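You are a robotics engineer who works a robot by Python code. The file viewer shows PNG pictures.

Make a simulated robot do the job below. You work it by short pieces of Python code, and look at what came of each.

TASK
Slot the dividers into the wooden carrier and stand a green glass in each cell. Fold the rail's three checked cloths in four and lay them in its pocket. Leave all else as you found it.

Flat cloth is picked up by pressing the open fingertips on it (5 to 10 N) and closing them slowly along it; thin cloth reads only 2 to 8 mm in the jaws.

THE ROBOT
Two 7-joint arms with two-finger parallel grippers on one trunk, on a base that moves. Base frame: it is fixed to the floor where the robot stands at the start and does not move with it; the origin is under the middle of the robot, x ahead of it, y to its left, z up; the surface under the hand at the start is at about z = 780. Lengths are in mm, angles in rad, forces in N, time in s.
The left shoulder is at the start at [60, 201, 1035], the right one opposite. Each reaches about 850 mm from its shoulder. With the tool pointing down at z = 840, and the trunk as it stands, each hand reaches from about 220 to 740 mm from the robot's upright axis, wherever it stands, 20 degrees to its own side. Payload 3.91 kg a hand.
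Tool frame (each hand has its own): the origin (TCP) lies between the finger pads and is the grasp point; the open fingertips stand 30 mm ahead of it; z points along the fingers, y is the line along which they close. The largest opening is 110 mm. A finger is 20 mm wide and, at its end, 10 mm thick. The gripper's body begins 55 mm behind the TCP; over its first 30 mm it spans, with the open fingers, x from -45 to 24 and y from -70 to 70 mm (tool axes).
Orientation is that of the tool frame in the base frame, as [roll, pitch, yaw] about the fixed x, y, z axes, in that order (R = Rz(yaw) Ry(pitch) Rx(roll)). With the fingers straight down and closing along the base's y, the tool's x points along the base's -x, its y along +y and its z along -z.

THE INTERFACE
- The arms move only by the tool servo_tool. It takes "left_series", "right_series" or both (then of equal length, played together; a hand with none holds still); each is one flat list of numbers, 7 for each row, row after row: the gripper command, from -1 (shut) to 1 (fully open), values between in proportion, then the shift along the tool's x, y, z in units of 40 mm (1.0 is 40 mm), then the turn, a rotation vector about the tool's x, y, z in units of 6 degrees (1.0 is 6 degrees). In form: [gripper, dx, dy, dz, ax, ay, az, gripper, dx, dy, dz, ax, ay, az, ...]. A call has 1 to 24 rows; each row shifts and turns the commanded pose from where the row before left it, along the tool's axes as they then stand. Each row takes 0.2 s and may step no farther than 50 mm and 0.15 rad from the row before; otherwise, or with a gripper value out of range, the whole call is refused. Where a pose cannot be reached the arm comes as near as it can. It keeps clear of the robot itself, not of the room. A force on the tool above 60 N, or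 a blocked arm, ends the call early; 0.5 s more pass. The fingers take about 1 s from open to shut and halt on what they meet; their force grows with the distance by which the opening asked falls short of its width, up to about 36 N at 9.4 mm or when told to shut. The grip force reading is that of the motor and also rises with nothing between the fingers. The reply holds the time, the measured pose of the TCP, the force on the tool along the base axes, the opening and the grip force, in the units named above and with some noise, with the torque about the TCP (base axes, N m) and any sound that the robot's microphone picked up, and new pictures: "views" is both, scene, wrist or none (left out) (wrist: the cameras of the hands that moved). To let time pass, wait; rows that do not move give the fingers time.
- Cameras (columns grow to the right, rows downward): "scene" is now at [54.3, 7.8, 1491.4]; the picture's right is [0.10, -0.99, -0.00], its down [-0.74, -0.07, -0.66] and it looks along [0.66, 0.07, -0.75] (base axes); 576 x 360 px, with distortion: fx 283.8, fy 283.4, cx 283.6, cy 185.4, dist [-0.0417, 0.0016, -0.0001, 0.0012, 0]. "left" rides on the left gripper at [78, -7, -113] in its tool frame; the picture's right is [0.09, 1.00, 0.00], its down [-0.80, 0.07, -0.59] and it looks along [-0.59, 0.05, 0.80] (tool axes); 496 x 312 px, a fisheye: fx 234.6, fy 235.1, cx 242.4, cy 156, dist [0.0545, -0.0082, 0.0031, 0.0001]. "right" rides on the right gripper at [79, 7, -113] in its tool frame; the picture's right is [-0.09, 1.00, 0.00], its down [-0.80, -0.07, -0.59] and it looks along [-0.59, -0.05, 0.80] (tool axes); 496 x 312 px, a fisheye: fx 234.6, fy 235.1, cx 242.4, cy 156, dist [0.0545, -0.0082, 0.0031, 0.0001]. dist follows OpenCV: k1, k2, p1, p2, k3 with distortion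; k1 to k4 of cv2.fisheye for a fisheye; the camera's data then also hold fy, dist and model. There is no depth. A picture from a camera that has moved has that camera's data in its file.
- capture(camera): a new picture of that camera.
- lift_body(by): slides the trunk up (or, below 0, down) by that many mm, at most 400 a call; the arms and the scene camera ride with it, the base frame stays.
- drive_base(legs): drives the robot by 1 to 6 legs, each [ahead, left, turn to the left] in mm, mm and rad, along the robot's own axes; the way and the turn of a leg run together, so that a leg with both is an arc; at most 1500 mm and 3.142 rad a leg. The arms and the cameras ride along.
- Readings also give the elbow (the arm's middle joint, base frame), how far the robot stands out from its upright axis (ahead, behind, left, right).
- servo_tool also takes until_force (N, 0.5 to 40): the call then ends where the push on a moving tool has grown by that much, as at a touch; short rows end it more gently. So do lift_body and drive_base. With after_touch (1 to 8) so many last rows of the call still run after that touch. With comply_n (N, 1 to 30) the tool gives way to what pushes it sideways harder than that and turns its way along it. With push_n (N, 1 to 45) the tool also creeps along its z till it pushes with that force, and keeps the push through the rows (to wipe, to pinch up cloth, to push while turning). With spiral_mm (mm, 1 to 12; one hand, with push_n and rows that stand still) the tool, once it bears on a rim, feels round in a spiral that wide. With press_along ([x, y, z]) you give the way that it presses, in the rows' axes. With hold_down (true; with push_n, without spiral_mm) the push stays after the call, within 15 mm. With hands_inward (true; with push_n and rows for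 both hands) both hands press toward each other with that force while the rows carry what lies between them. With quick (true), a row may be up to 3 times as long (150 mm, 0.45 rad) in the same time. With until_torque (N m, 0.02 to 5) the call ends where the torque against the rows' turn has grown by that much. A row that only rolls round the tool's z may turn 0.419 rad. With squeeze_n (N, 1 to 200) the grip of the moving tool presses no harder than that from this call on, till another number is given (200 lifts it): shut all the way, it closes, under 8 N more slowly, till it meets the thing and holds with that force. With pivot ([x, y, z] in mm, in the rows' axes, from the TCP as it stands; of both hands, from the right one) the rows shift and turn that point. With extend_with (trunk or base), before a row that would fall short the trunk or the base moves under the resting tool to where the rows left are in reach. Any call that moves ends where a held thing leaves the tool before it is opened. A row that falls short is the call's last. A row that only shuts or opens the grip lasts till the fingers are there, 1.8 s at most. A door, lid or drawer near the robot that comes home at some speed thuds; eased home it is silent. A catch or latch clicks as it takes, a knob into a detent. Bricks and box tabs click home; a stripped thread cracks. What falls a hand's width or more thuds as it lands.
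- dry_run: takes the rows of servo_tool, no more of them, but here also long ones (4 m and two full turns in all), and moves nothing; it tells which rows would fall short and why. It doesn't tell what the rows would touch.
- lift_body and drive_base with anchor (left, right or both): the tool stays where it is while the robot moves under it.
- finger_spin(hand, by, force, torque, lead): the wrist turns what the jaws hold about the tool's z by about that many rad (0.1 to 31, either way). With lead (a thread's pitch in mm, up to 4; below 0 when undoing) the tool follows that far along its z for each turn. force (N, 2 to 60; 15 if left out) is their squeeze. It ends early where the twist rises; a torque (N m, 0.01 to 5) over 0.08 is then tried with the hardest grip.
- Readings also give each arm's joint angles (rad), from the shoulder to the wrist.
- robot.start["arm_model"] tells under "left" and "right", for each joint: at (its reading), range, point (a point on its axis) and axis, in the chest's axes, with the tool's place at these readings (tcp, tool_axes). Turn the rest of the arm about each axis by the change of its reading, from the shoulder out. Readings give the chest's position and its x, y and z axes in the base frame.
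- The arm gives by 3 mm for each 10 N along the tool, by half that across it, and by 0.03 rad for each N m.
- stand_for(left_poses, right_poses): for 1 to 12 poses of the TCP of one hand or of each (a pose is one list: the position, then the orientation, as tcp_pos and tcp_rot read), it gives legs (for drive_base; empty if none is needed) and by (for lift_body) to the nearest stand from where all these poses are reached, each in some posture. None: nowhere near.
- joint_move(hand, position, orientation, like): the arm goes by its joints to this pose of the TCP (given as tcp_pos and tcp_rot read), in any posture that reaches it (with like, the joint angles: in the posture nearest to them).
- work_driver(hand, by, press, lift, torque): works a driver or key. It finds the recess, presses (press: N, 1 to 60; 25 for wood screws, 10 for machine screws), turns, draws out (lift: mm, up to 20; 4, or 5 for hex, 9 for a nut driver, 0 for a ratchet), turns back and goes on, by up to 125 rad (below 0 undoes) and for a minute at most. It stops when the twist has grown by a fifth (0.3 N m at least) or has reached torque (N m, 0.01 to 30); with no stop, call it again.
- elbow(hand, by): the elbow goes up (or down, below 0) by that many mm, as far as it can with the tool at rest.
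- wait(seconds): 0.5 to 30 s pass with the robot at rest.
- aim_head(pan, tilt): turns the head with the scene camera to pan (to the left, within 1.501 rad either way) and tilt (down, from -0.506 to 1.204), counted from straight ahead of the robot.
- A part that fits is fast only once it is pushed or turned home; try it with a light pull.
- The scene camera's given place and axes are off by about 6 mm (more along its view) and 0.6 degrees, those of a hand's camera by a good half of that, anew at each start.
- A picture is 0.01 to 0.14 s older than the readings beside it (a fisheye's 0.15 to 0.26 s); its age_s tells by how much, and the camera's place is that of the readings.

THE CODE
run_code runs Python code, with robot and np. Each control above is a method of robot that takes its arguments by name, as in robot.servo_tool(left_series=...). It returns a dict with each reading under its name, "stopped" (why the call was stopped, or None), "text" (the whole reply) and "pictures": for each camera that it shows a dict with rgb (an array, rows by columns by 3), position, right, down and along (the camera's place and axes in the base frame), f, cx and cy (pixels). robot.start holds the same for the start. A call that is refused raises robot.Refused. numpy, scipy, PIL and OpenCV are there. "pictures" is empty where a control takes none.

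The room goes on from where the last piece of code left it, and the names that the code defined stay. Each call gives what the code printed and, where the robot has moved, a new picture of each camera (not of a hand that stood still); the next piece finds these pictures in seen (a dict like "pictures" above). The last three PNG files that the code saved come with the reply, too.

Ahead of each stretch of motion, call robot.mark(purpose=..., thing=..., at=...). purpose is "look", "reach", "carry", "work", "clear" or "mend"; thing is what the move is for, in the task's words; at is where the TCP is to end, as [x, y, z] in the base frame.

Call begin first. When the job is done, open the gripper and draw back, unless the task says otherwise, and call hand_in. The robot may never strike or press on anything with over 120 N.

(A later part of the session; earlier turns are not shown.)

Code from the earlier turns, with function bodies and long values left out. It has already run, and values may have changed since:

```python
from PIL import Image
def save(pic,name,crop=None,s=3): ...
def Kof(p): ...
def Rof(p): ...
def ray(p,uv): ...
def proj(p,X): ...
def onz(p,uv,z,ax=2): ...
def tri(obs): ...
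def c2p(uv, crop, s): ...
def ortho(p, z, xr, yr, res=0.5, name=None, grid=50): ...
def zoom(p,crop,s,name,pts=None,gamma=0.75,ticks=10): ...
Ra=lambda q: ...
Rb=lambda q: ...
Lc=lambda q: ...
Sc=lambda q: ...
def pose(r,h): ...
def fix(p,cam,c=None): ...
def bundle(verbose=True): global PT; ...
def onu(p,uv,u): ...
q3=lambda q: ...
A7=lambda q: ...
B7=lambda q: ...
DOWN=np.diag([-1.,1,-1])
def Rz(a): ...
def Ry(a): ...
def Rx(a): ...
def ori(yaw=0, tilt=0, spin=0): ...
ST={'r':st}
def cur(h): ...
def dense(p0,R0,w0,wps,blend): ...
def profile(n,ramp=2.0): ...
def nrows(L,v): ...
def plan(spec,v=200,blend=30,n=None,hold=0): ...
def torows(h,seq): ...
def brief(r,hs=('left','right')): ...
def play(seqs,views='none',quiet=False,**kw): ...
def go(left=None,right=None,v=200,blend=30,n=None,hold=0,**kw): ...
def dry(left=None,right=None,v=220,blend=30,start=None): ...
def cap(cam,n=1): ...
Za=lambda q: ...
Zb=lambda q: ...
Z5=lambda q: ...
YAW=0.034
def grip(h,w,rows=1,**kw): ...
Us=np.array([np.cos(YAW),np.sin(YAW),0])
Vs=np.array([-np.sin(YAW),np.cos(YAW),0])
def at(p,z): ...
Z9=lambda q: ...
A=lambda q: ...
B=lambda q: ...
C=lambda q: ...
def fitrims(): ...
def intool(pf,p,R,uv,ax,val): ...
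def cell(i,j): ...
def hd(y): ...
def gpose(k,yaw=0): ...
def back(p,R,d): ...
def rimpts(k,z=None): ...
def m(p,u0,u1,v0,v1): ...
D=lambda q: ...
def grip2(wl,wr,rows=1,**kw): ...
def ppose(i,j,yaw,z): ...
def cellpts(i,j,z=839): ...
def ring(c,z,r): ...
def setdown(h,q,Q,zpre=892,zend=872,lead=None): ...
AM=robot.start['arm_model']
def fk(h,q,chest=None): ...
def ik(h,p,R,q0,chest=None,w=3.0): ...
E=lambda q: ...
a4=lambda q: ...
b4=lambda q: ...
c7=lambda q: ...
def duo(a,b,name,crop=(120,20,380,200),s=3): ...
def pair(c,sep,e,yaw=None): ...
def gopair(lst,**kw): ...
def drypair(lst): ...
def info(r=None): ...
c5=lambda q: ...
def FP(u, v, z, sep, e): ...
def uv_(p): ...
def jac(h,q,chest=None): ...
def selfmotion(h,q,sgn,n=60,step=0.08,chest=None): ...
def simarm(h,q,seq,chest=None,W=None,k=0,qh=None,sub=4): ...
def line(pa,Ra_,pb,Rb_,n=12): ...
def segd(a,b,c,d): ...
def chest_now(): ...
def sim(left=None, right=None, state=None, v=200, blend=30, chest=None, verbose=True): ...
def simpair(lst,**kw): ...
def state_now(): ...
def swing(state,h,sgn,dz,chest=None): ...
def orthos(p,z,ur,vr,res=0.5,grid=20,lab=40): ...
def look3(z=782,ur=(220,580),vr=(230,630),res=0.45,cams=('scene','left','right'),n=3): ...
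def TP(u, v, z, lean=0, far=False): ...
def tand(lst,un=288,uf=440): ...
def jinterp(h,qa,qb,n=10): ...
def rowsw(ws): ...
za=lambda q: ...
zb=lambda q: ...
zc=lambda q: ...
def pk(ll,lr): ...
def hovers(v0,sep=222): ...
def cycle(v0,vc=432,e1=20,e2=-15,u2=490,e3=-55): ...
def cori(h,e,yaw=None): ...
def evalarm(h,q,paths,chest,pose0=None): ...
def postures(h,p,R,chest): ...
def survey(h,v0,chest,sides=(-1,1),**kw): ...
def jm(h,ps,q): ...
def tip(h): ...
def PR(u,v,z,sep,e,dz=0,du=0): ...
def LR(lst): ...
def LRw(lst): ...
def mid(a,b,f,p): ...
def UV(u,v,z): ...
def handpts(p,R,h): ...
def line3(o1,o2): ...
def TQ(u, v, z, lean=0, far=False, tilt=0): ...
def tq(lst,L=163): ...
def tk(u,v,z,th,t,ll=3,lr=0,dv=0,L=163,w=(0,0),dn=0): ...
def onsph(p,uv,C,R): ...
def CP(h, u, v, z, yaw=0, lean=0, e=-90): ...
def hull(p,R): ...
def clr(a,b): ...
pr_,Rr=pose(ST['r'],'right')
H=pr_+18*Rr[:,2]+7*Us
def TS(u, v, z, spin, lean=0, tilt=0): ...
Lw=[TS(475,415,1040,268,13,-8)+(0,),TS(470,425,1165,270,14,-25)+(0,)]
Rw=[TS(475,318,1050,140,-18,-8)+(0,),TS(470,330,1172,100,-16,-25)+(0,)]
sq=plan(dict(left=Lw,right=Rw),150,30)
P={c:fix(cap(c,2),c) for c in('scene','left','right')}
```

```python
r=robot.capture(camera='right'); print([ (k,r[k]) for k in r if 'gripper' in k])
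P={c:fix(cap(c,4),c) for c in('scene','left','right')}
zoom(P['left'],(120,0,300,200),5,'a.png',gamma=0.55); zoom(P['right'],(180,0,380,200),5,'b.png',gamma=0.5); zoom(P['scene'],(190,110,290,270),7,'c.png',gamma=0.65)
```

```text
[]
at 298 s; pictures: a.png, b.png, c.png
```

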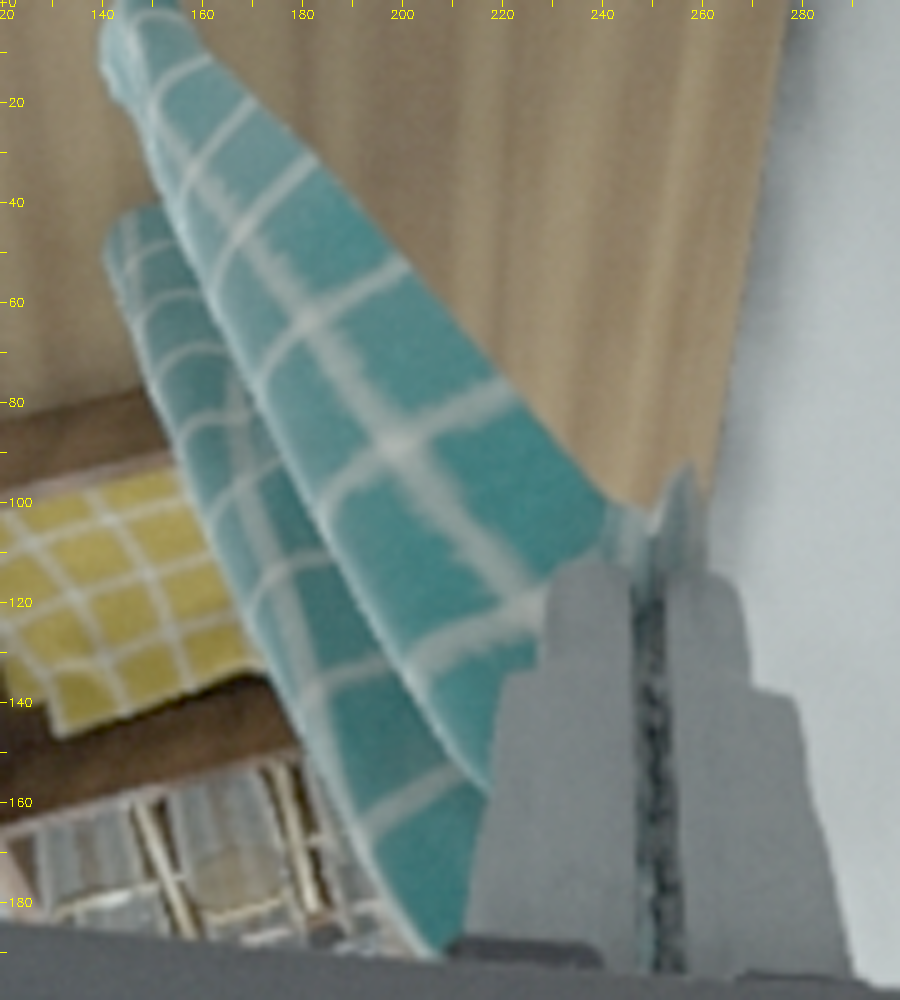

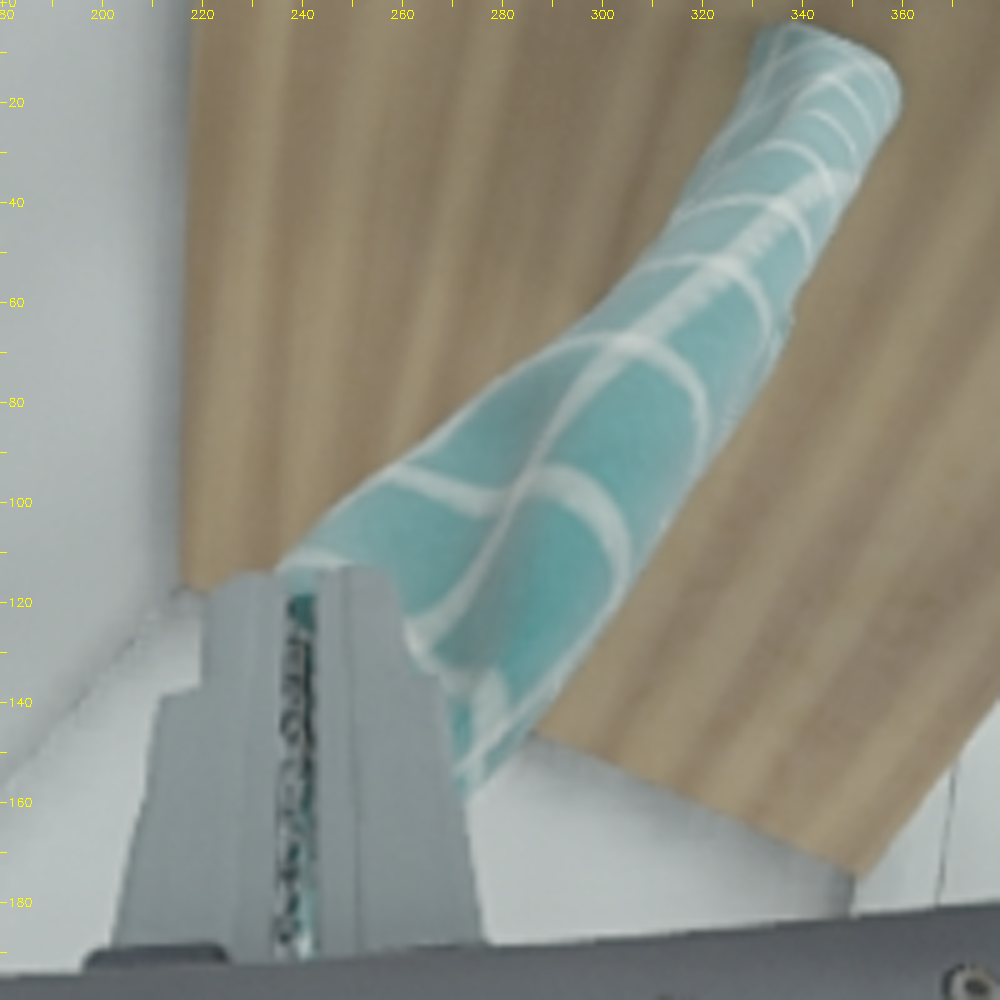

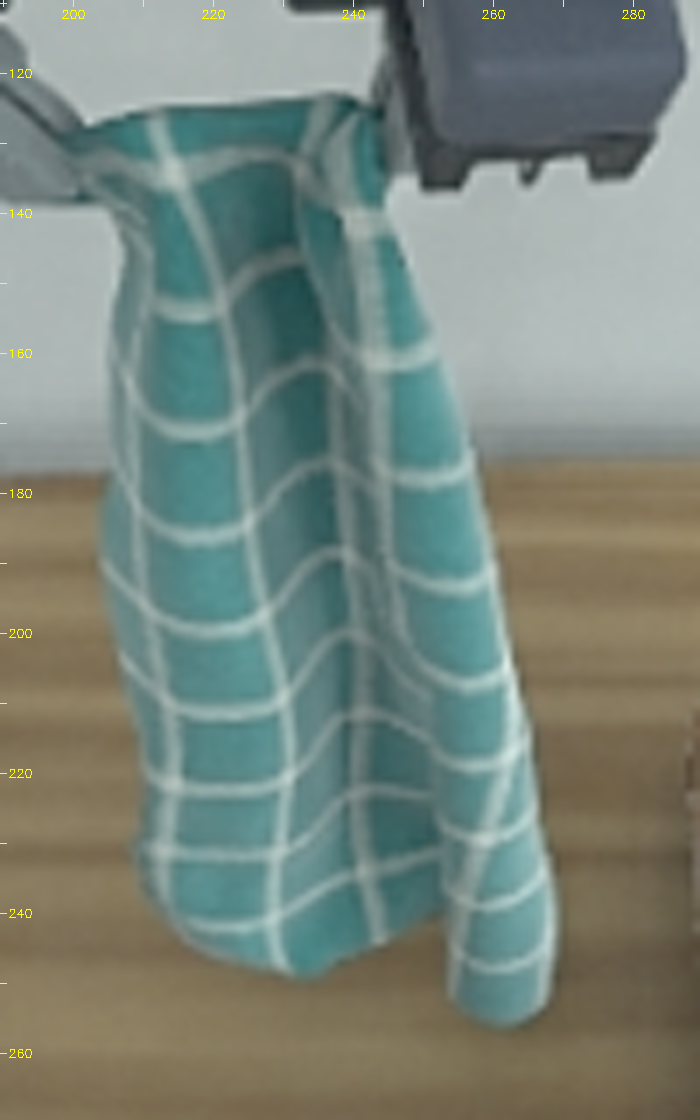

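```python
def duoS(u,v,z,spin,tilt,sep=95,ll=14,lr=-17,dz=7): return TS(u,v+sep,z,270,ll,tilt)+(0,),TS(u,v,z+dz,spin,lr,tilt)+(0,)
W=[duoS(415,335,1075,110,-18),duoS(470,310,985,135,-14,sep=98),duoS(535,268,915,165,-12,sep=102,lr=-20)]
Lw=[w[0] for w in W]; Rw=[w[1] for w in W]
s=sim(left=Lw,right=Rw); d=dry(left=Lw,right=Rw)
sq=plan(dict(left=Lw,right=Rw),150,30); print([clr(a,b) for a,b in zip(sq['left'],sq['right'])])
print('max u',max((hull(a[0],a[1])@Us).max() for h in sq for a in sq[h]))
W2=[duoS(490,360,850,165,-6,sep=102,lr=-20),duoS(440,440,815,165,0,sep=102,lr=-20)]
s2=sim(left=[w[0] for w in W2],right=[w[1] for w in W2],state=s)
```

```text
l q [-0.59, 0.65, -0.61, 1.68, 0.34, 0.72, -1.71] minmargin 0.75 j4 E [221.0, 464.0, 1325.0] Ey[464,608] Ezmin 1325 Exmax 221 W [471.0, 443.0, 1139.0] dqmax 0.11 err 2
  r q [0.33, 1.08, 1.17, 1.56, 1.94, -1.12, 1.25] minmargin 0.53 j7 E [330.0, -69.0, 1152.0] Ey[-68,-4] Ezmin 1151 Exmax 330 W [481.0, 204.0, 1138.0] dqmax 0.16 err 2
  arms apart 138, rows 13
every row is in reach
[41, 37, 35, 34, 34, 33, 32, 29, 29, 29, 30, 31, 34, 35, 37, 38]
max u 610.5356706024473
  l q [-0.11, 0.62, -0.58, 1.86, 0.35, 0.72, -2.16] minmargin 0.80 j4 E [248.0, 552.0, 1299.0] Ey[469,552] Ezmin 1298 Exmax 247 W [417.0, 613.0, 1044.0] dqmax 0.08 err 2
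  r q [-0.06, 1.38, 1.0, 1.48, 1.87, -1.04, 1.62] minmargin 0.68 j2 E [380.0, 71.0, 1101.0] Ey[-61,71] Ezmin 1101 Exmax 380 W [426.0, 374.0, 1043.0] dqmax 0.07 err 2
  arms apart 151, rows 8
at 298 s; pictures: scene
```

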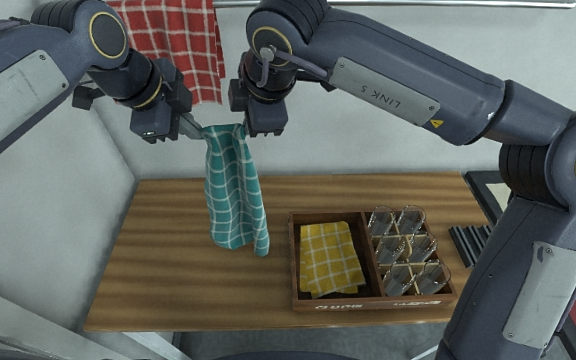

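```python
robot.mark(purpose='mend',thing='teal checked cloth',at=[float(x) for x in Rw[-1][0]])
r=go(left=Lw,right=Rw,v=150); info()
P={c:fix(cap(c,3),c) for c in('scene','left','right')}
zoom(P['left'],(60,0,350,200),4,'a.png',gamma=0.6); zoom(P['right'],(100,0,360,200),4,'b.png',gamma=0.5); zoom(P['scene'],(180,150,330,310),6,'c.png')
```

```text
left pos [516.9 394.2 943.5] rot [2.918, 0.239, 1.553] F [0.1, -0.1, 0.0] T [-0.01, -0.01, -0.01] w 2.5 gf 35.8
right pos [518.7 274.5 949.8] rot [-2.749, -0.113, -0.217] F [0.1, 0.4, 0.1] T [-0.03, 0.01, -0.03] w 2.2 gf 5.6
t 302.0 stopped None ["left joints allow a turn about the tool's z of: [2.269, -5.236]", "right joints allow a turn about the tool's z of: [2.269, -4.189]", 'stops so far: 1']
J [-0.607, 0.658, -0.63, 1.684, 0.368, 0.714, -1.73] [0.335, 1.079, 1.18, 1.573, 1.925, -1.126, 1.267] E [221.0, 460.0, 1326.0] [330.0, -71.0, 1151.0] base [-8.6, 278.5, -0.009] out [610.0, 290.0, 300.0, 420.0] chest [-7.5, 278.2, 1034.3]
at 302 s; pictures: scene, right, left, a.png, b.png, c.png
```

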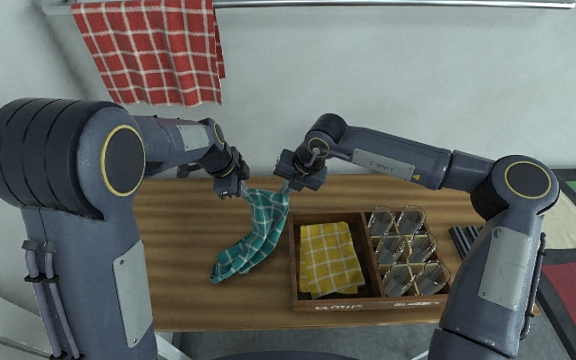

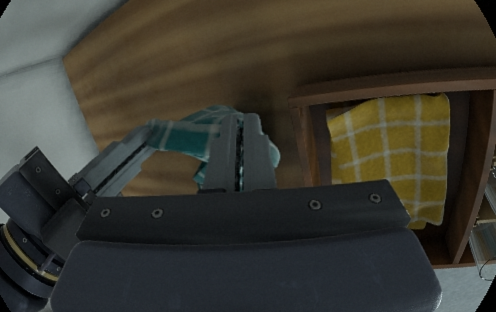

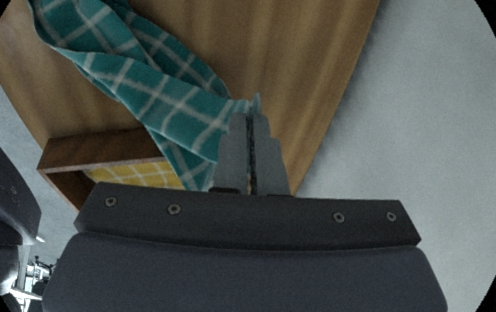

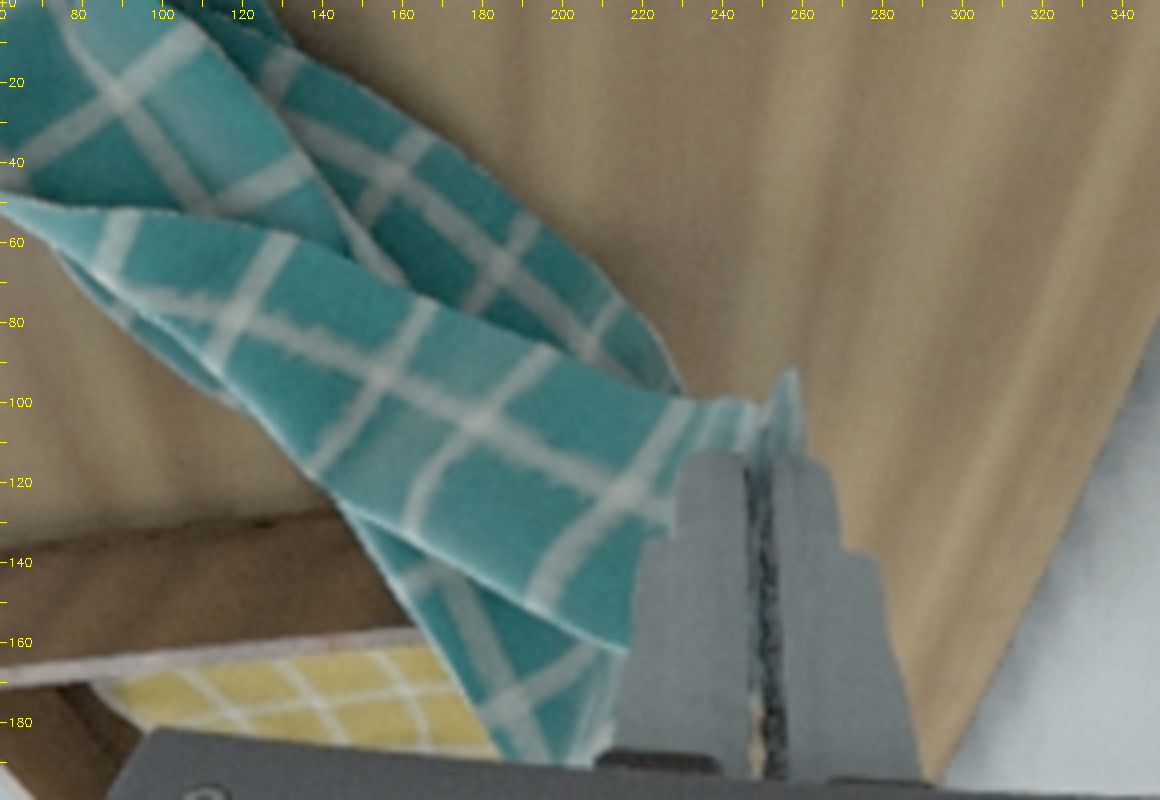

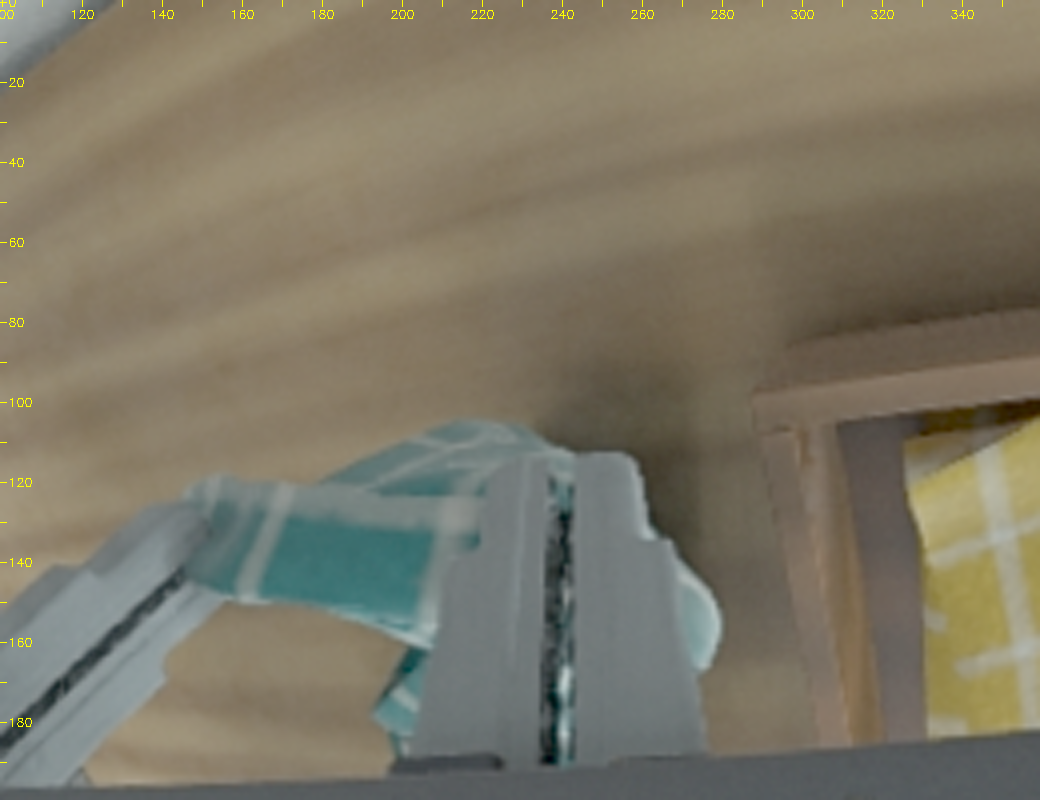

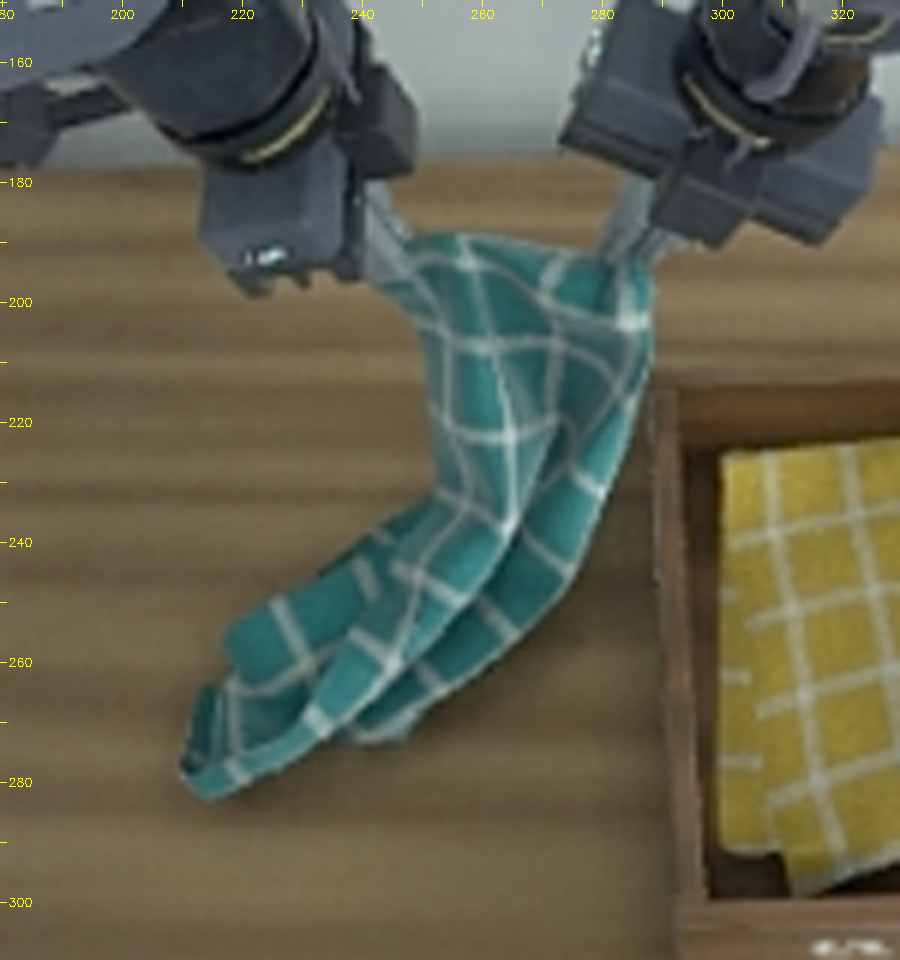

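```python
W=[duoS(540,295,850,165,-10,sep=102,ll=12,lr=-22),duoS(535,400,845,165,-8,sep=102,ll=8,lr=-26),duoS(505,490,840,165,-6,sep=102,ll=5,lr=-28)]
Lw=[w[0] for w in W]; Rw=[w[1] for w in W]
s=sim(left=Lw,right=Rw); d=dry(left=Lw,right=Rw)
sq=plan(dict(left=Lw,right=Rw),100,30); print([clr(a,b) for a,b in zip(sq['left'],sq['right'])])
print('max y',max(hull(a[0],a[1])[:,1].max() for a in sq['left']),'low over carrier',min(p[2] for a in sq['right'] for p in hull(a[0],a[1]) if p@Vs<262 and p@Us<535))
ps=P['scene']; print('wall/table',[onz(ps,a,780).round().tolist() for a in [(136,181),(83,331)]])
```

```text
l q [-0.17, 0.67, -0.68, 1.68, 0.29, 0.73, -2.11] minmargin 0.89 j7 E [259.0, 536.0, 1296.0] Ey[459,536] Ezmin 1295 Exmax 265 W [458.0, 628.0, 1074.0] dqmax 0.07 err 2
  r q [-0.11, 1.45, 1.06, 1.25, 1.83, -0.98, 1.47] minmargin 0.61 j2 E [383.0, 97.0, 1085.0] Ey[-67,97] Ezmin 1084 Exmax 383 W [469.0, 396.0, 1054.0] dqmax 0.08 err 2
  arms apart 149, rows 9
every row is in reach
[38, 38, 38, 38, 39, 39, 39, 39, 39, 40, 39, 39, 38, 38, 37, 37]
max y 724.30440379241 low over carrier 868.9256384131154
wall/table [[690.0, 788.0, 780.0], [216.0, 755.0, 780.0]]
at 302 s; pictures: scene
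```

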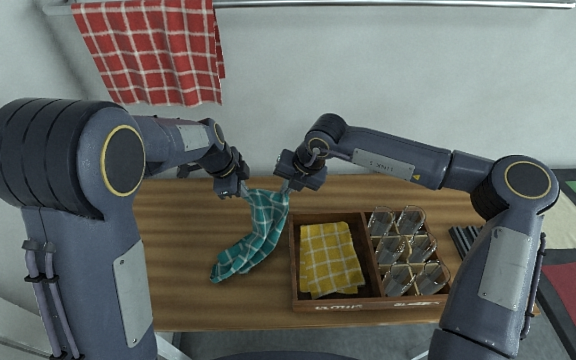

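```python
robot.mark(purpose='mend',thing='teal checked cloth',at=[float(x) for x in Rw[-1][0]])
r=go(left=Lw,right=Rw,v=100); info()
P={c:fix(cap(c,3),c) for c in('scene','left','right')}
zoom(P['right'],(120,0,420,200),4,'b.png',gamma=0.5); zoom(P['scene'],(140,170,300,310),6,'c.png')
Image.fromarray(orthos(P['right'],782,(340,620),(300,620),0.35)).save('a.png')
```

```text
left pos [480.3 611.1 869.6] rot [3.039, 0.091, 1.597] F [0.2, -0.1, 0.2] T [0.0, -0.02, 0.0] w 2.5 gf 35.5
right pos [486.1 492.5 872.8] rot [-2.648, 0.019, -0.197] F [0.1, 0.0, 0.0] T [0.0, 0.01, -0.01] w 2.2 gf 5.5
t 306.3 stopped None ["left joints allow a turn about the tool's z of: [1.745, -5.76]", "right joints allow a turn about the tool's z of: [1.571, -4.363]", 'stops so far: 1']
J [-0.162, 0.665, -0.667, 1.684, 0.281, 0.723, -2.101] [-0.112, 1.456, 1.068, 1.253, 1.82, -0.983, 1.475] E [257.0, 538.0, 1297.0] [383.0, 97.0, 1085.0] base [-8.6, 278.5, -0.009] out [590.0, 290.0, 450.0, 290.0] chest [-7.5, 279.3, 1035.3]
at 307 s; pictures: scene, right, left, b.png, c.png, a.png
```

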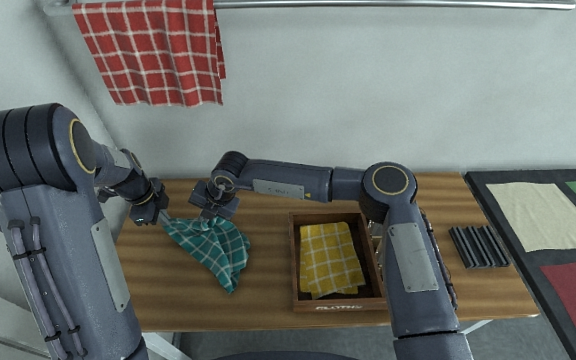

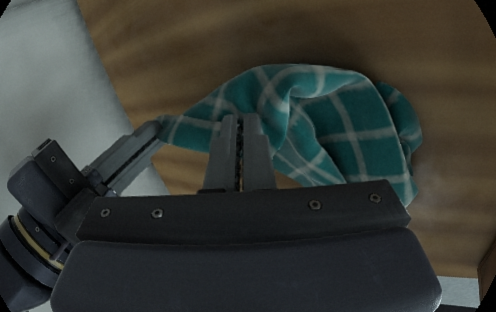

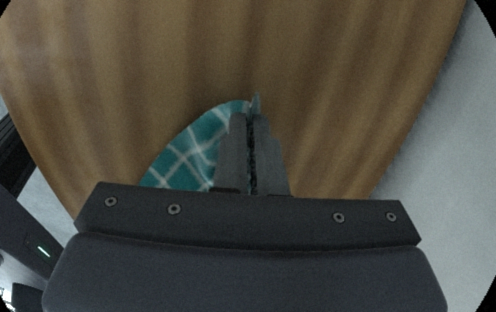

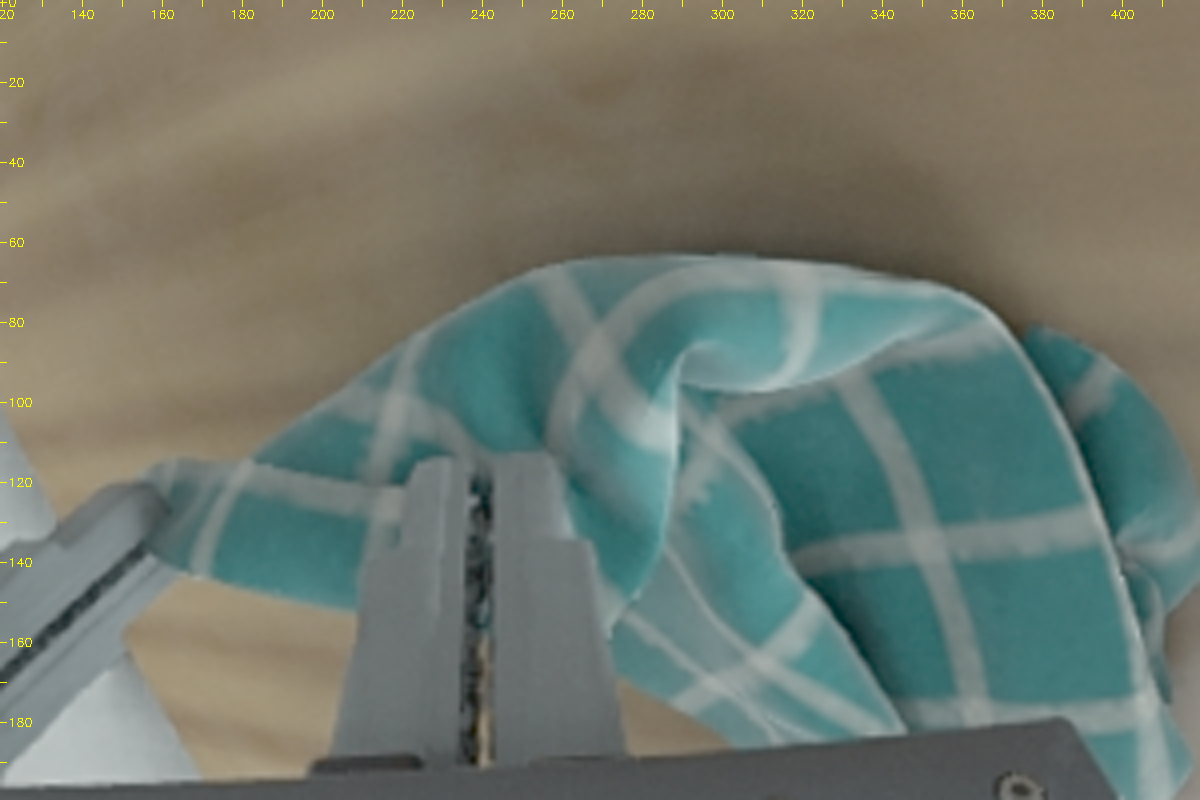

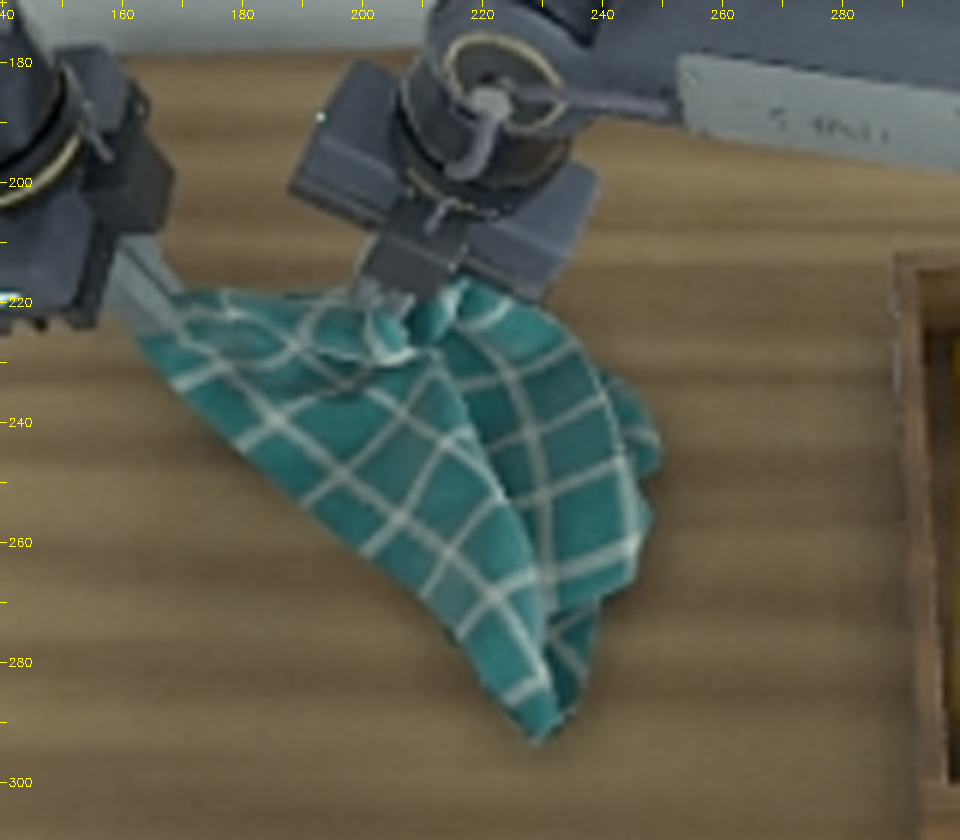

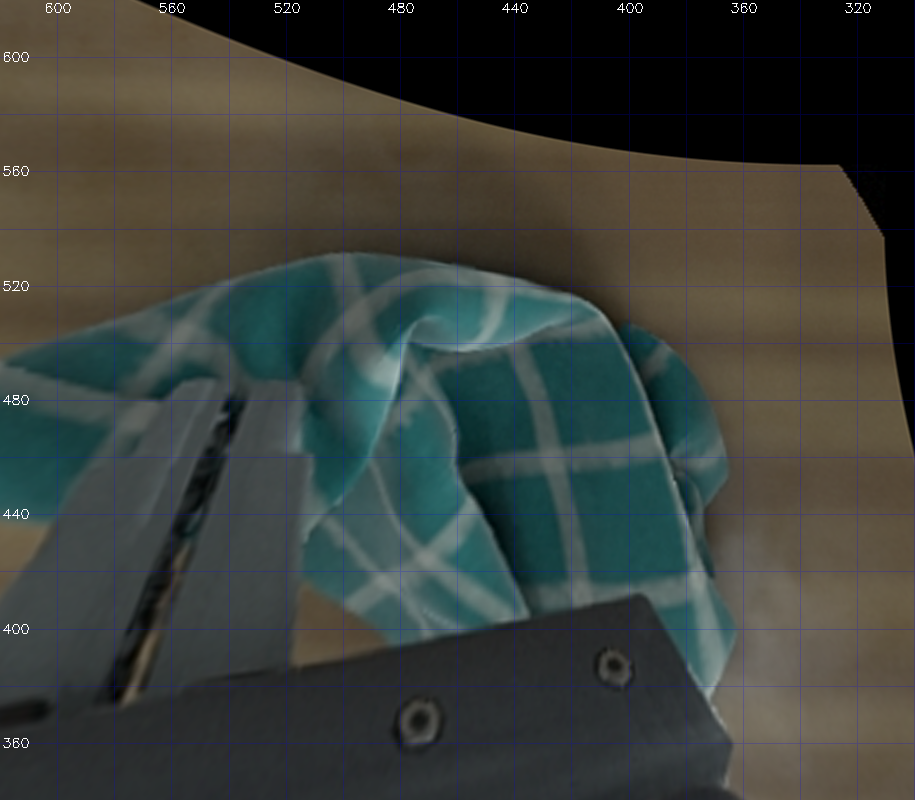

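```python
Lw=[TS(500,580,900,270,5,-8)+(0,),TS(480,490,1080,270,0,-15)+(0,),TS(475,460,1205,270,0,-25)+(0,)]
Rw=[TS(505,465,875,165,-30,-6)+(40,),TS(490,360,950,215,-42,-3)+(60,),TS(475,270,1000,270,-52,0)+(60,)]
s=sim(left=Lw,right=Rw); d=dry(left=Lw,right=Rw)
sq=plan(dict(left=Lw,right=Rw),200,30); print([clr(a,b) for a,b in zip(sq['left'],sq['right'])])
print('max y',max(hull(a[0],a[1])[:,1].max() for a in sq['left']),'max u',max((hull(a[0],a[1])@Us).max() for a in sq['left']),'low over carrier',min(p[2] for a in sq['right'] for p in hull(a[0],a[1]) if p@Vs<262 and p@Us<535))
```

```text
l q [-1.21, 0.11, -0.88, 1.43, -0.4, 1.34, -1.23] minmargin 0.67 j6 E [65.0, 564.0, 1362.0] Ey[520,564] Ezmin 1301 Exmax 251 W [358.0, 473.0, 1419.0] dqmax 0.09 err 2
  r q [0.66, 1.43, 1.74, 1.68, 2.05, -1.25, -0.59] minmargin 0.63 j2 E [313.0, -132.0, 1011.0] Ey[-132,84] Ezmin 1010 Exmax 383 W [470.0, 101.0, 1146.0] dqmax 0.15 err 2
  arms apart 158, rows 18
every row is in reach
[47, 66, 80, 91, 95, 101, 109, 118, 128, 138, 148, 154, 165, 177, 191, 205, 215, 219]
max y 722.6750875730892 max u 563.8929916564423 low over carrier 950.0403433538632
at 307 s; pictures: scene
```

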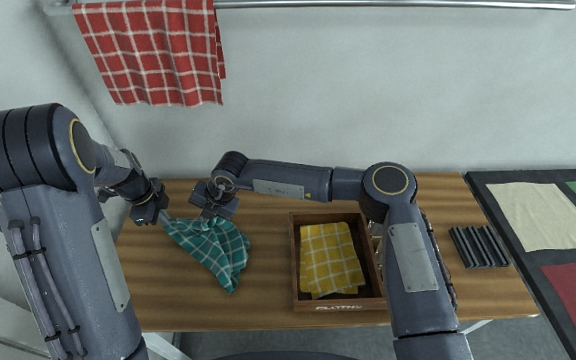

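```python
robot.mark(purpose='mend',thing='teal checked cloth',at=[float(x) for x in Lw[-1][0]])
r=grip2(None,40)
r=go(left=Lw,right=Rw,v=190); info()
P={c:fix(cap(c,2),c) for c in('scene','left','right')}
zoom(P['left'],(60,0,350,200),3,'a.png',gamma=0.6); zoom(P['right'],(100,0,400,220),4,'b.png',gamma=0.55); zoom(P['scene'],(140,80,300,290),5,'c.png')
```

```text
right pos [486.1 492.3 873. ] rot [-2.649, 0.019, -0.197] F [0.1, 0.0, 0.1] T [-0.01, 0.01, -0.02] w 40.3 gf 0.1
t 307.5 stopped None ["right joints allow a turn about the tool's z of: [1.571, -4.363]", 'stops so far: 1']
left pos [ 447.8  474.4 1232.6] rot [2.712, 0.0, 1.607] F [0.4, 0.3, -0.6] T [-0.04, 0.08, -0.02] w 2.5 gf 36.0
right pos [ 465.8  262.8 1017.3] rot [3.14, -0.909, 1.602] F [0.3, -0.1, 0.4] T [-0.06, 0.0, 0.0] w 60.2 gf 0.1
t 312.5 stopped None ["left joints allow a turn about the tool's z of: [1.745, -5.236]", "right joints allow a turn about the tool's z of: [4.014, -2.443]", 'stops so far: 1']
J [-1.23, 0.124, -0.92, 1.417, -0.374, 1.344, -1.248] [0.658, 1.421, 1.73, 1.679, 2.049, -1.243, -0.588] E [65.0, 557.0, 1363.0] [312.0, -134.0, 1012.0] base [-8.6, 278.5, -0.009] out [540.0, 290.0, 350.0, 490.0] chest [-8.1, 278.3, 1034.3]
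at 314 s; pictures: scene, right, left, a.png, b.png, c.png
```

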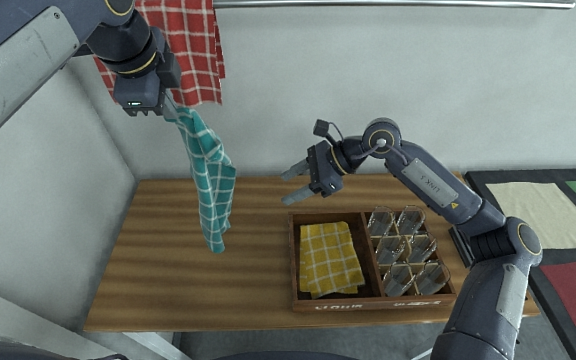

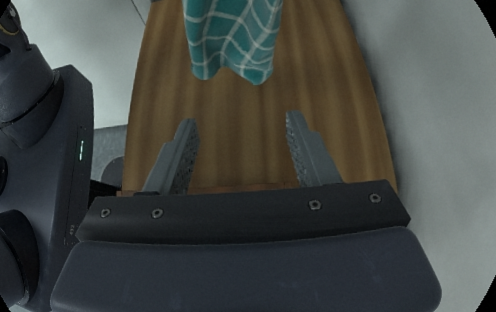

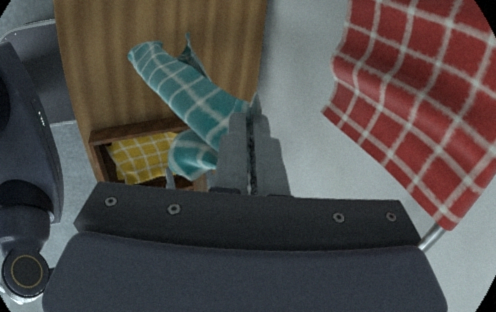

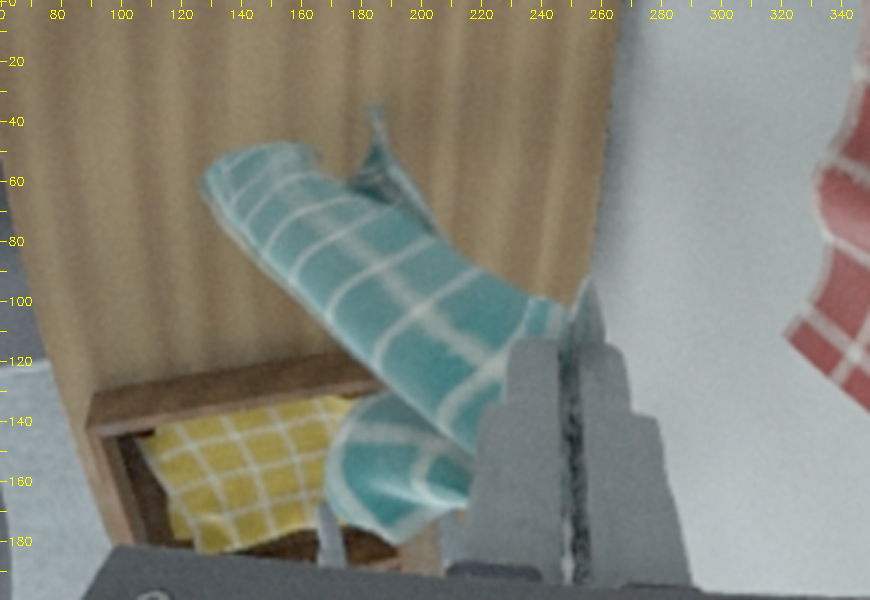

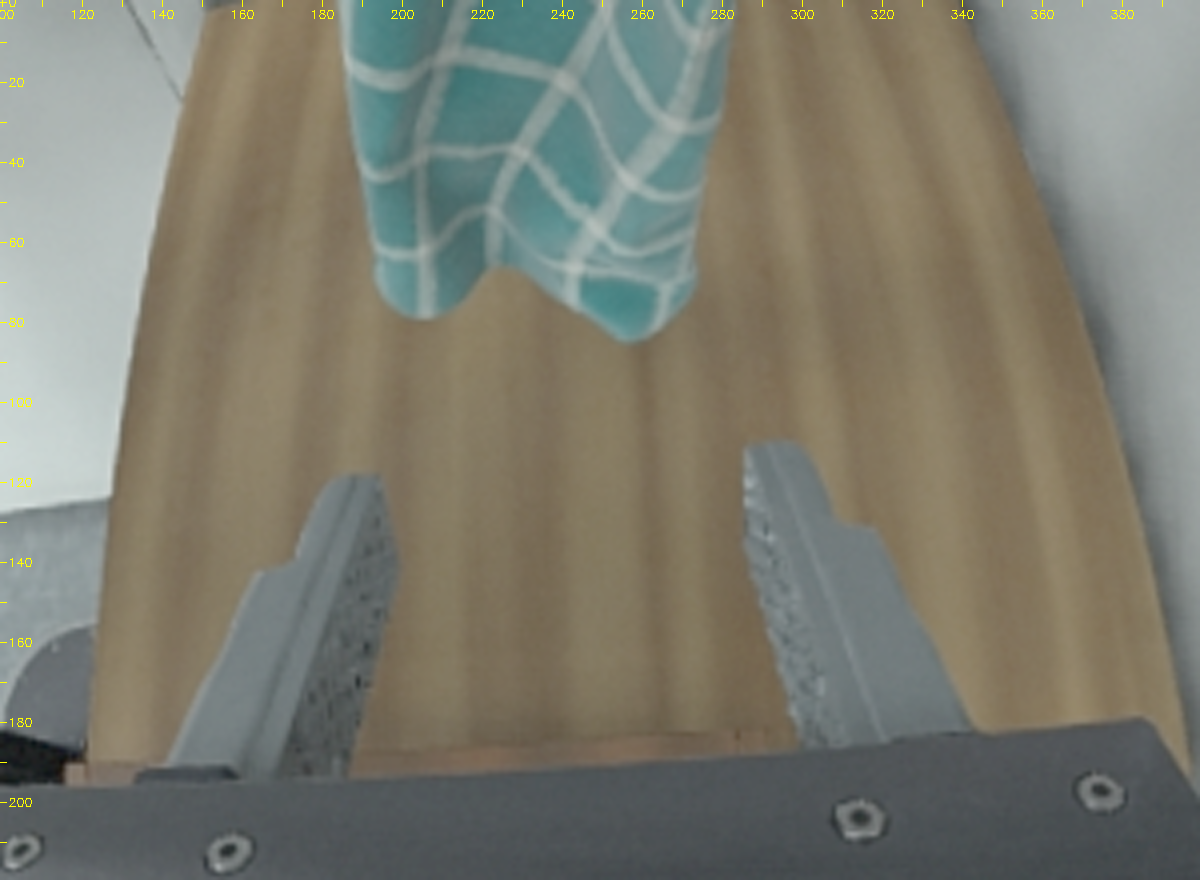

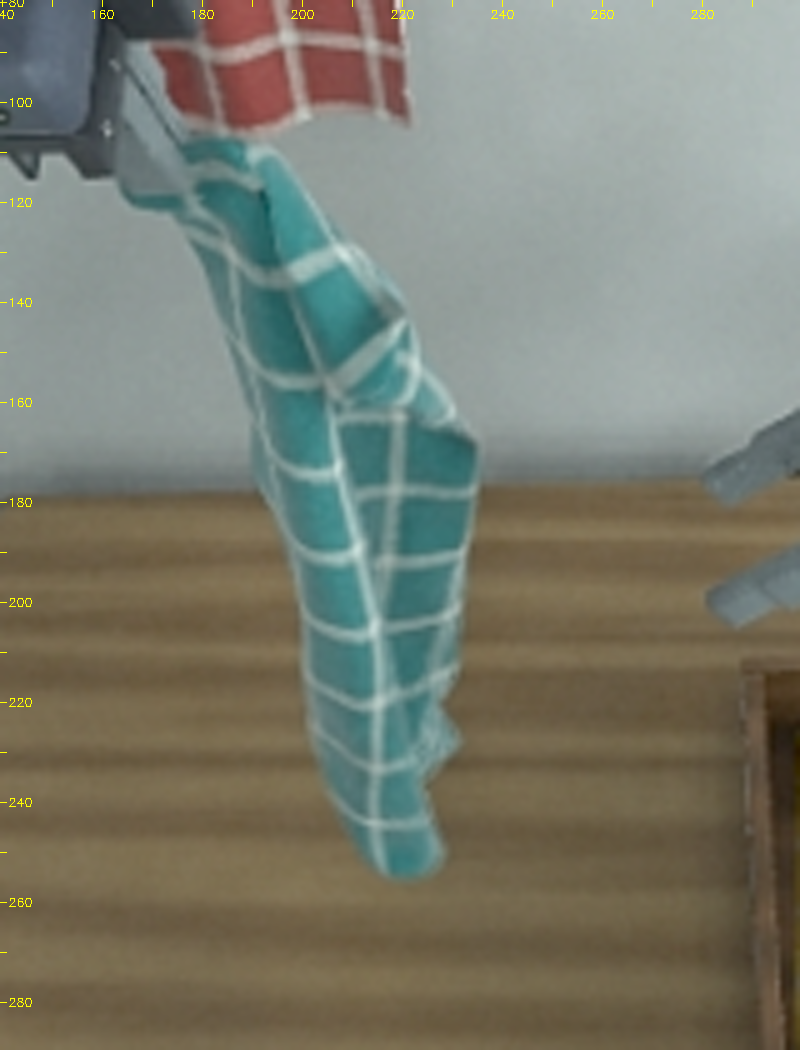

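```python
for sp,tilt,lean in [(170,-25,0),(150,-25,0),(150,-15,-15),(150,-15,20),(135,-15,-20),(150,0,0)]:
    print(sp,tilt,lean); t_=TS(440,470,1205,sp,lean,tilt)+(0,); sim(left=[t_])
for z in (1000,1030,1060,1090): print(np.round(uv_(onz(P['left'],(185,35),z))))
```

```text
170 -25 0
  l q [-1.29, -0.05, -0.8, 1.53, -0.55, 1.41, -2.86] minmargin 0.15 j7 E [47.0, 610.0, 1346.0] Ey[559,610] Ezmin 1346 Exmax 65 W [323.0, 483.0, 1419.0] dqmax 0.11 err 2
  arms apart 346, rows 17
150 -25 0
  l q [-2.05, -0.27, -1.29, 1.52, -0.82, 1.58, -3.0] minmargin 0.00 j7 E [95.0, 667.0, 1312.0] Ey[558,667] Ezmin 1312 Exmax 94 W [323.0, 483.0, 1419.0] dqmax 0.72 err 2
  arms apart 346, rows 20
150 -15 -15
  l q [0.32, 0.28, 1.11, 1.37, -0.9, 1.85, -2.99] minmargin 0.00 j7 E [141.0, 618.0, 1330.0] Ey[534,617] Ezmin 1329 Exmax 140 W [365.0, 423.0, 1425.0] dqmax 0.85 err 2
  arms apart 342, rows 20
150 -15 20
  l q [-2.15, -0.57, -1.22, 1.38, -0.75, 1.73, -3.0] minmargin 0.01 j7 E [152.0, 720.0, 1249.0] Ey[561,720] Ezmin 1249 Exmax 151 W [362.0, 564.0, 1419.0] dqmax 0.51 err 2
  arms apart 347, rows 20
135 -15 -20
  l q [0.4, 0.5, 1.5, 1.42, -1.16, 2.08, -3.03] minmargin -0.07 j6 E [202.0, 641.0, 1291.0] Ey[523,640] Ezmin 1290 Exmax 201 W [359.0, 399.0, 1410.0] dqmax 0.74 err 12
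  arms apart 327, rows 22
150 0 0
  l q [0.45, 0.46, 1.31, 1.17, -0.76, 2.02, -3.01] minmargin -0.01 j6 E [188.0, 644.0, 1296.0] Ey[530,644] Ezmin 1296 Exmax 187 W [416.0, 484.0, 1436.0] dqmax 0.63 err 7
  arms apart 347, rows 20
[ 475.  489. 1000.]
[ 469.  493. 1030.]
[ 463.  498. 1060.]
[ 457.  502. 1090.]
at 314 s; pictures: none, as the robot has not moved
```

```python
Lw=[TS(565,440,1195,270,0,-32)+(0,),TS(560,420,1045,270,0,-30)+(0,)]
Rw=[TS(560,245,1000,250,-35,0)+(40,)]
s=sim(left=Lw,right=Rw); d=dry(left=Lw,right=Rw)
sq=plan(dict(left=Lw,right=Rw),150,30); print(min(clr(a,b) for a,b in zip(sq['left'],sq['right'])),'max u',max((hull(a[0],a[1])@Us).max() for a in sq['left']))
ch=chest_now(); ch2=(ch[0]-np.array([85,0,0]),)+tuple(ch[1:])
st0={h:(s[h][0],s[h][1]-np.array([85,0,0]),s[h][2]) for h in s}
L2=[TS(305,415,825,270,0,-25)+(0,)]; R2=[TS(490,330,900,235,-15,0)+(40,)]
s2=sim(left=L2,right=R2,state=st0,chest=ch2)
R3=[TS(455,450,787,225,0,0)+(40,)]; s3=sim(right=R3,state=s2,chest=ch2); print(clr(L2[0],R3[0]))
```

```text
l q [-0.94, 0.45, -0.87, 1.68, -0.14, 0.69, -1.33] minmargin 0.71 j6 E [137.0, 473.0, 1361.0] Ey[472,544] Ezmin 1361 Exmax 137 W [426.0, 436.0, 1249.0] dqmax 0.11 err 2
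  r q [0.4, 1.27, 1.57, 1.22, 2.05, -1.49, -0.42] minmargin 0.52 j6 E [346.0, -76.0, 1086.0] Ey[-131,-76] Ezmin 1017 Exmax 346 W [554.0, 130.0, 1193.0] dqmax 0.08 err 2
  arms apart 233, rows 8
every row is in reach
120 max u 591.0455625253459
  l q [-0.93, 0.71, -0.8, 2.42, -0.12, -0.15, -1.14] minmargin 0.23 j4 E [97.0, 401.0, 1336.0] Ey[400,472] Ezmin 1335 Exmax 97 W [189.0, 423.0, 1039.0] dqmax 0.14 err 2
  r q [0.05, 1.38, 1.26, 1.05, 1.85, -1.49, -0.06] minmargin 0.52 j6 E [295.0, 37.0, 1090.0] Ey[-72,36] Ezmin 1087 Exmax 295 W [479.0, 286.0, 1128.0] dqmax 0.06 err 2
  arms apart 211, rows 9
  r q [-0.36, 1.66, 1.07, 0.68, 1.73, -1.49, 0.22] minmargin 0.40 j2 E [280.0, 198.0, 1048.0] Ey[46,197] Ezmin 1047 Exmax 298 W [438.0, 466.0, 1023.0] dqmax 0.10 err 2
  arms apart 177, rows 7
51
at 318 s; pictures: scene
```

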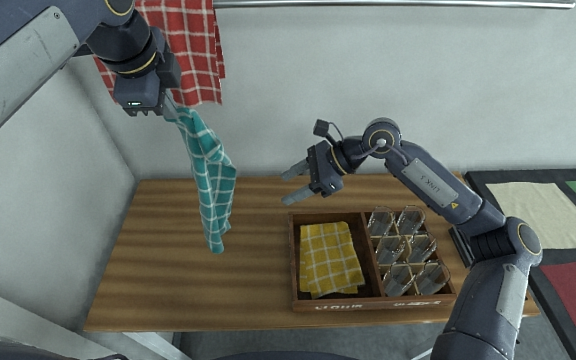

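```python
robot.mark(purpose='mend',thing='teal checked cloth',at=[float(x) for x in TS(305,415,830,270,0,-15)[0]])
r=go(left=Lw,right=Rw,v=150)
r=robot.drive_base(legs=[[-85,0,0]]); ST['r']=r; info()
L2=[TS(305,415,830,270,0,-15)+(0,)]; R2=[TS(500,310,915,235,-18,0)+(40,)]
sim(left=L2,right=R2); d=dry(left=L2,right=R2)
if 'every row' in d['text']: r=go(left=L2,right=R2,v=130); info()
P={c:fix(cap(c,2),c) for c in('scene','left','right')}
for c,n in zip(('scene','left','right'),'abc'): Image.fromarray(orthos(P[c],785,(280,620),(280,600),0.4)).save(n+'.png')
```

```text
left pos [ 530.7  439.1 1070.4] rot [2.618, -0.002, 1.607] F [0.4, 0.2, 0.3] T [-0.02, 0.12, 0.0] w 2.5 gf 35.7
right pos [ 552.2  247.2 1024.1] rot [-2.903, -0.567, 1.189] F [0.1, 0.2, 0.0] T [-0.03, -0.01, -0.02] w 40.3 gf 0.1
t 320.4 stopped None ["left joints allow a turn about the tool's z of: [1.92, -5.236]", "right joints allow a turn about the tool's z of: [3.84, -2.618]", 'stops so far: 1']
J [-0.949, 0.456, -0.883, 1.677, -0.126, 0.689, -1.34] [0.393, 1.265, 1.553, 1.216, 2.058, -1.485, -0.426] E [53.0, 470.1, 1361.0] [261.0, -75.0, 1088.0] base [-96.8, 278.6, 0.001] out [630.0, 290.0, 300.0, 430.0] chest [-91.3, 278.5, 1034.1]
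  l q [-0.84, 0.62, -0.73, 2.3, -0.04, 0.17, -1.28] minmargin 0.36 j4 E [100.0, 435.0, 1342.0] Ey[434,470] Ezmin 1342 Exmax 99 W [228.0, 424.0, 1058.0] dqmax 0.10 err 2
  r q [0.11, 1.35, 1.29, 1.05, 1.89, -1.48, -0.11] minmargin 0.52 j6 E [293.0, 17.0, 1093.0] Ey[-71,16] Ezmin 1087 Exmax 293 W [490.0, 255.0, 1139.0] dqmax 0.05 err 2
  arms apart 218, rows 9
every row is in reach
left pos [281.  424.8 860.2] rot [2.876, 0.003, 1.609] F [0.4, 0.0, 0.2] T [0.0, 0.02, 0.0] w 2.5 gf 36.4
right pos [487.4 317.8 944.6] rot [-2.96, -0.255, 0.972] F [0.1, 0.0, -0.1] T [0.0, 0.02, -0.01] w 40.3 gf 0.0
t 325.4 stopped None ["left joints allow a turn about the tool's z of: [2.793, -5.585]", "right joints allow a turn about the tool's z of: [3.491, -2.793]", 'stops so far: 1']
J [-0.838, 0.618, -0.716, 2.3, -0.098, 0.164, -1.222] [0.105, 1.339, 1.281, 1.049, 1.902, -1.478, -0.108] E [97.0, 437.0, 1343.0] [290.0, 17.0, 1096.0] base [-97.0, 278.7, 0.001] out [660.0, 290.0, 300.0, 330.0] chest [-93.0, 278.9, 1034.2]
at 325 s; pictures: scene, right, left, a.png, b.png, c.png
```

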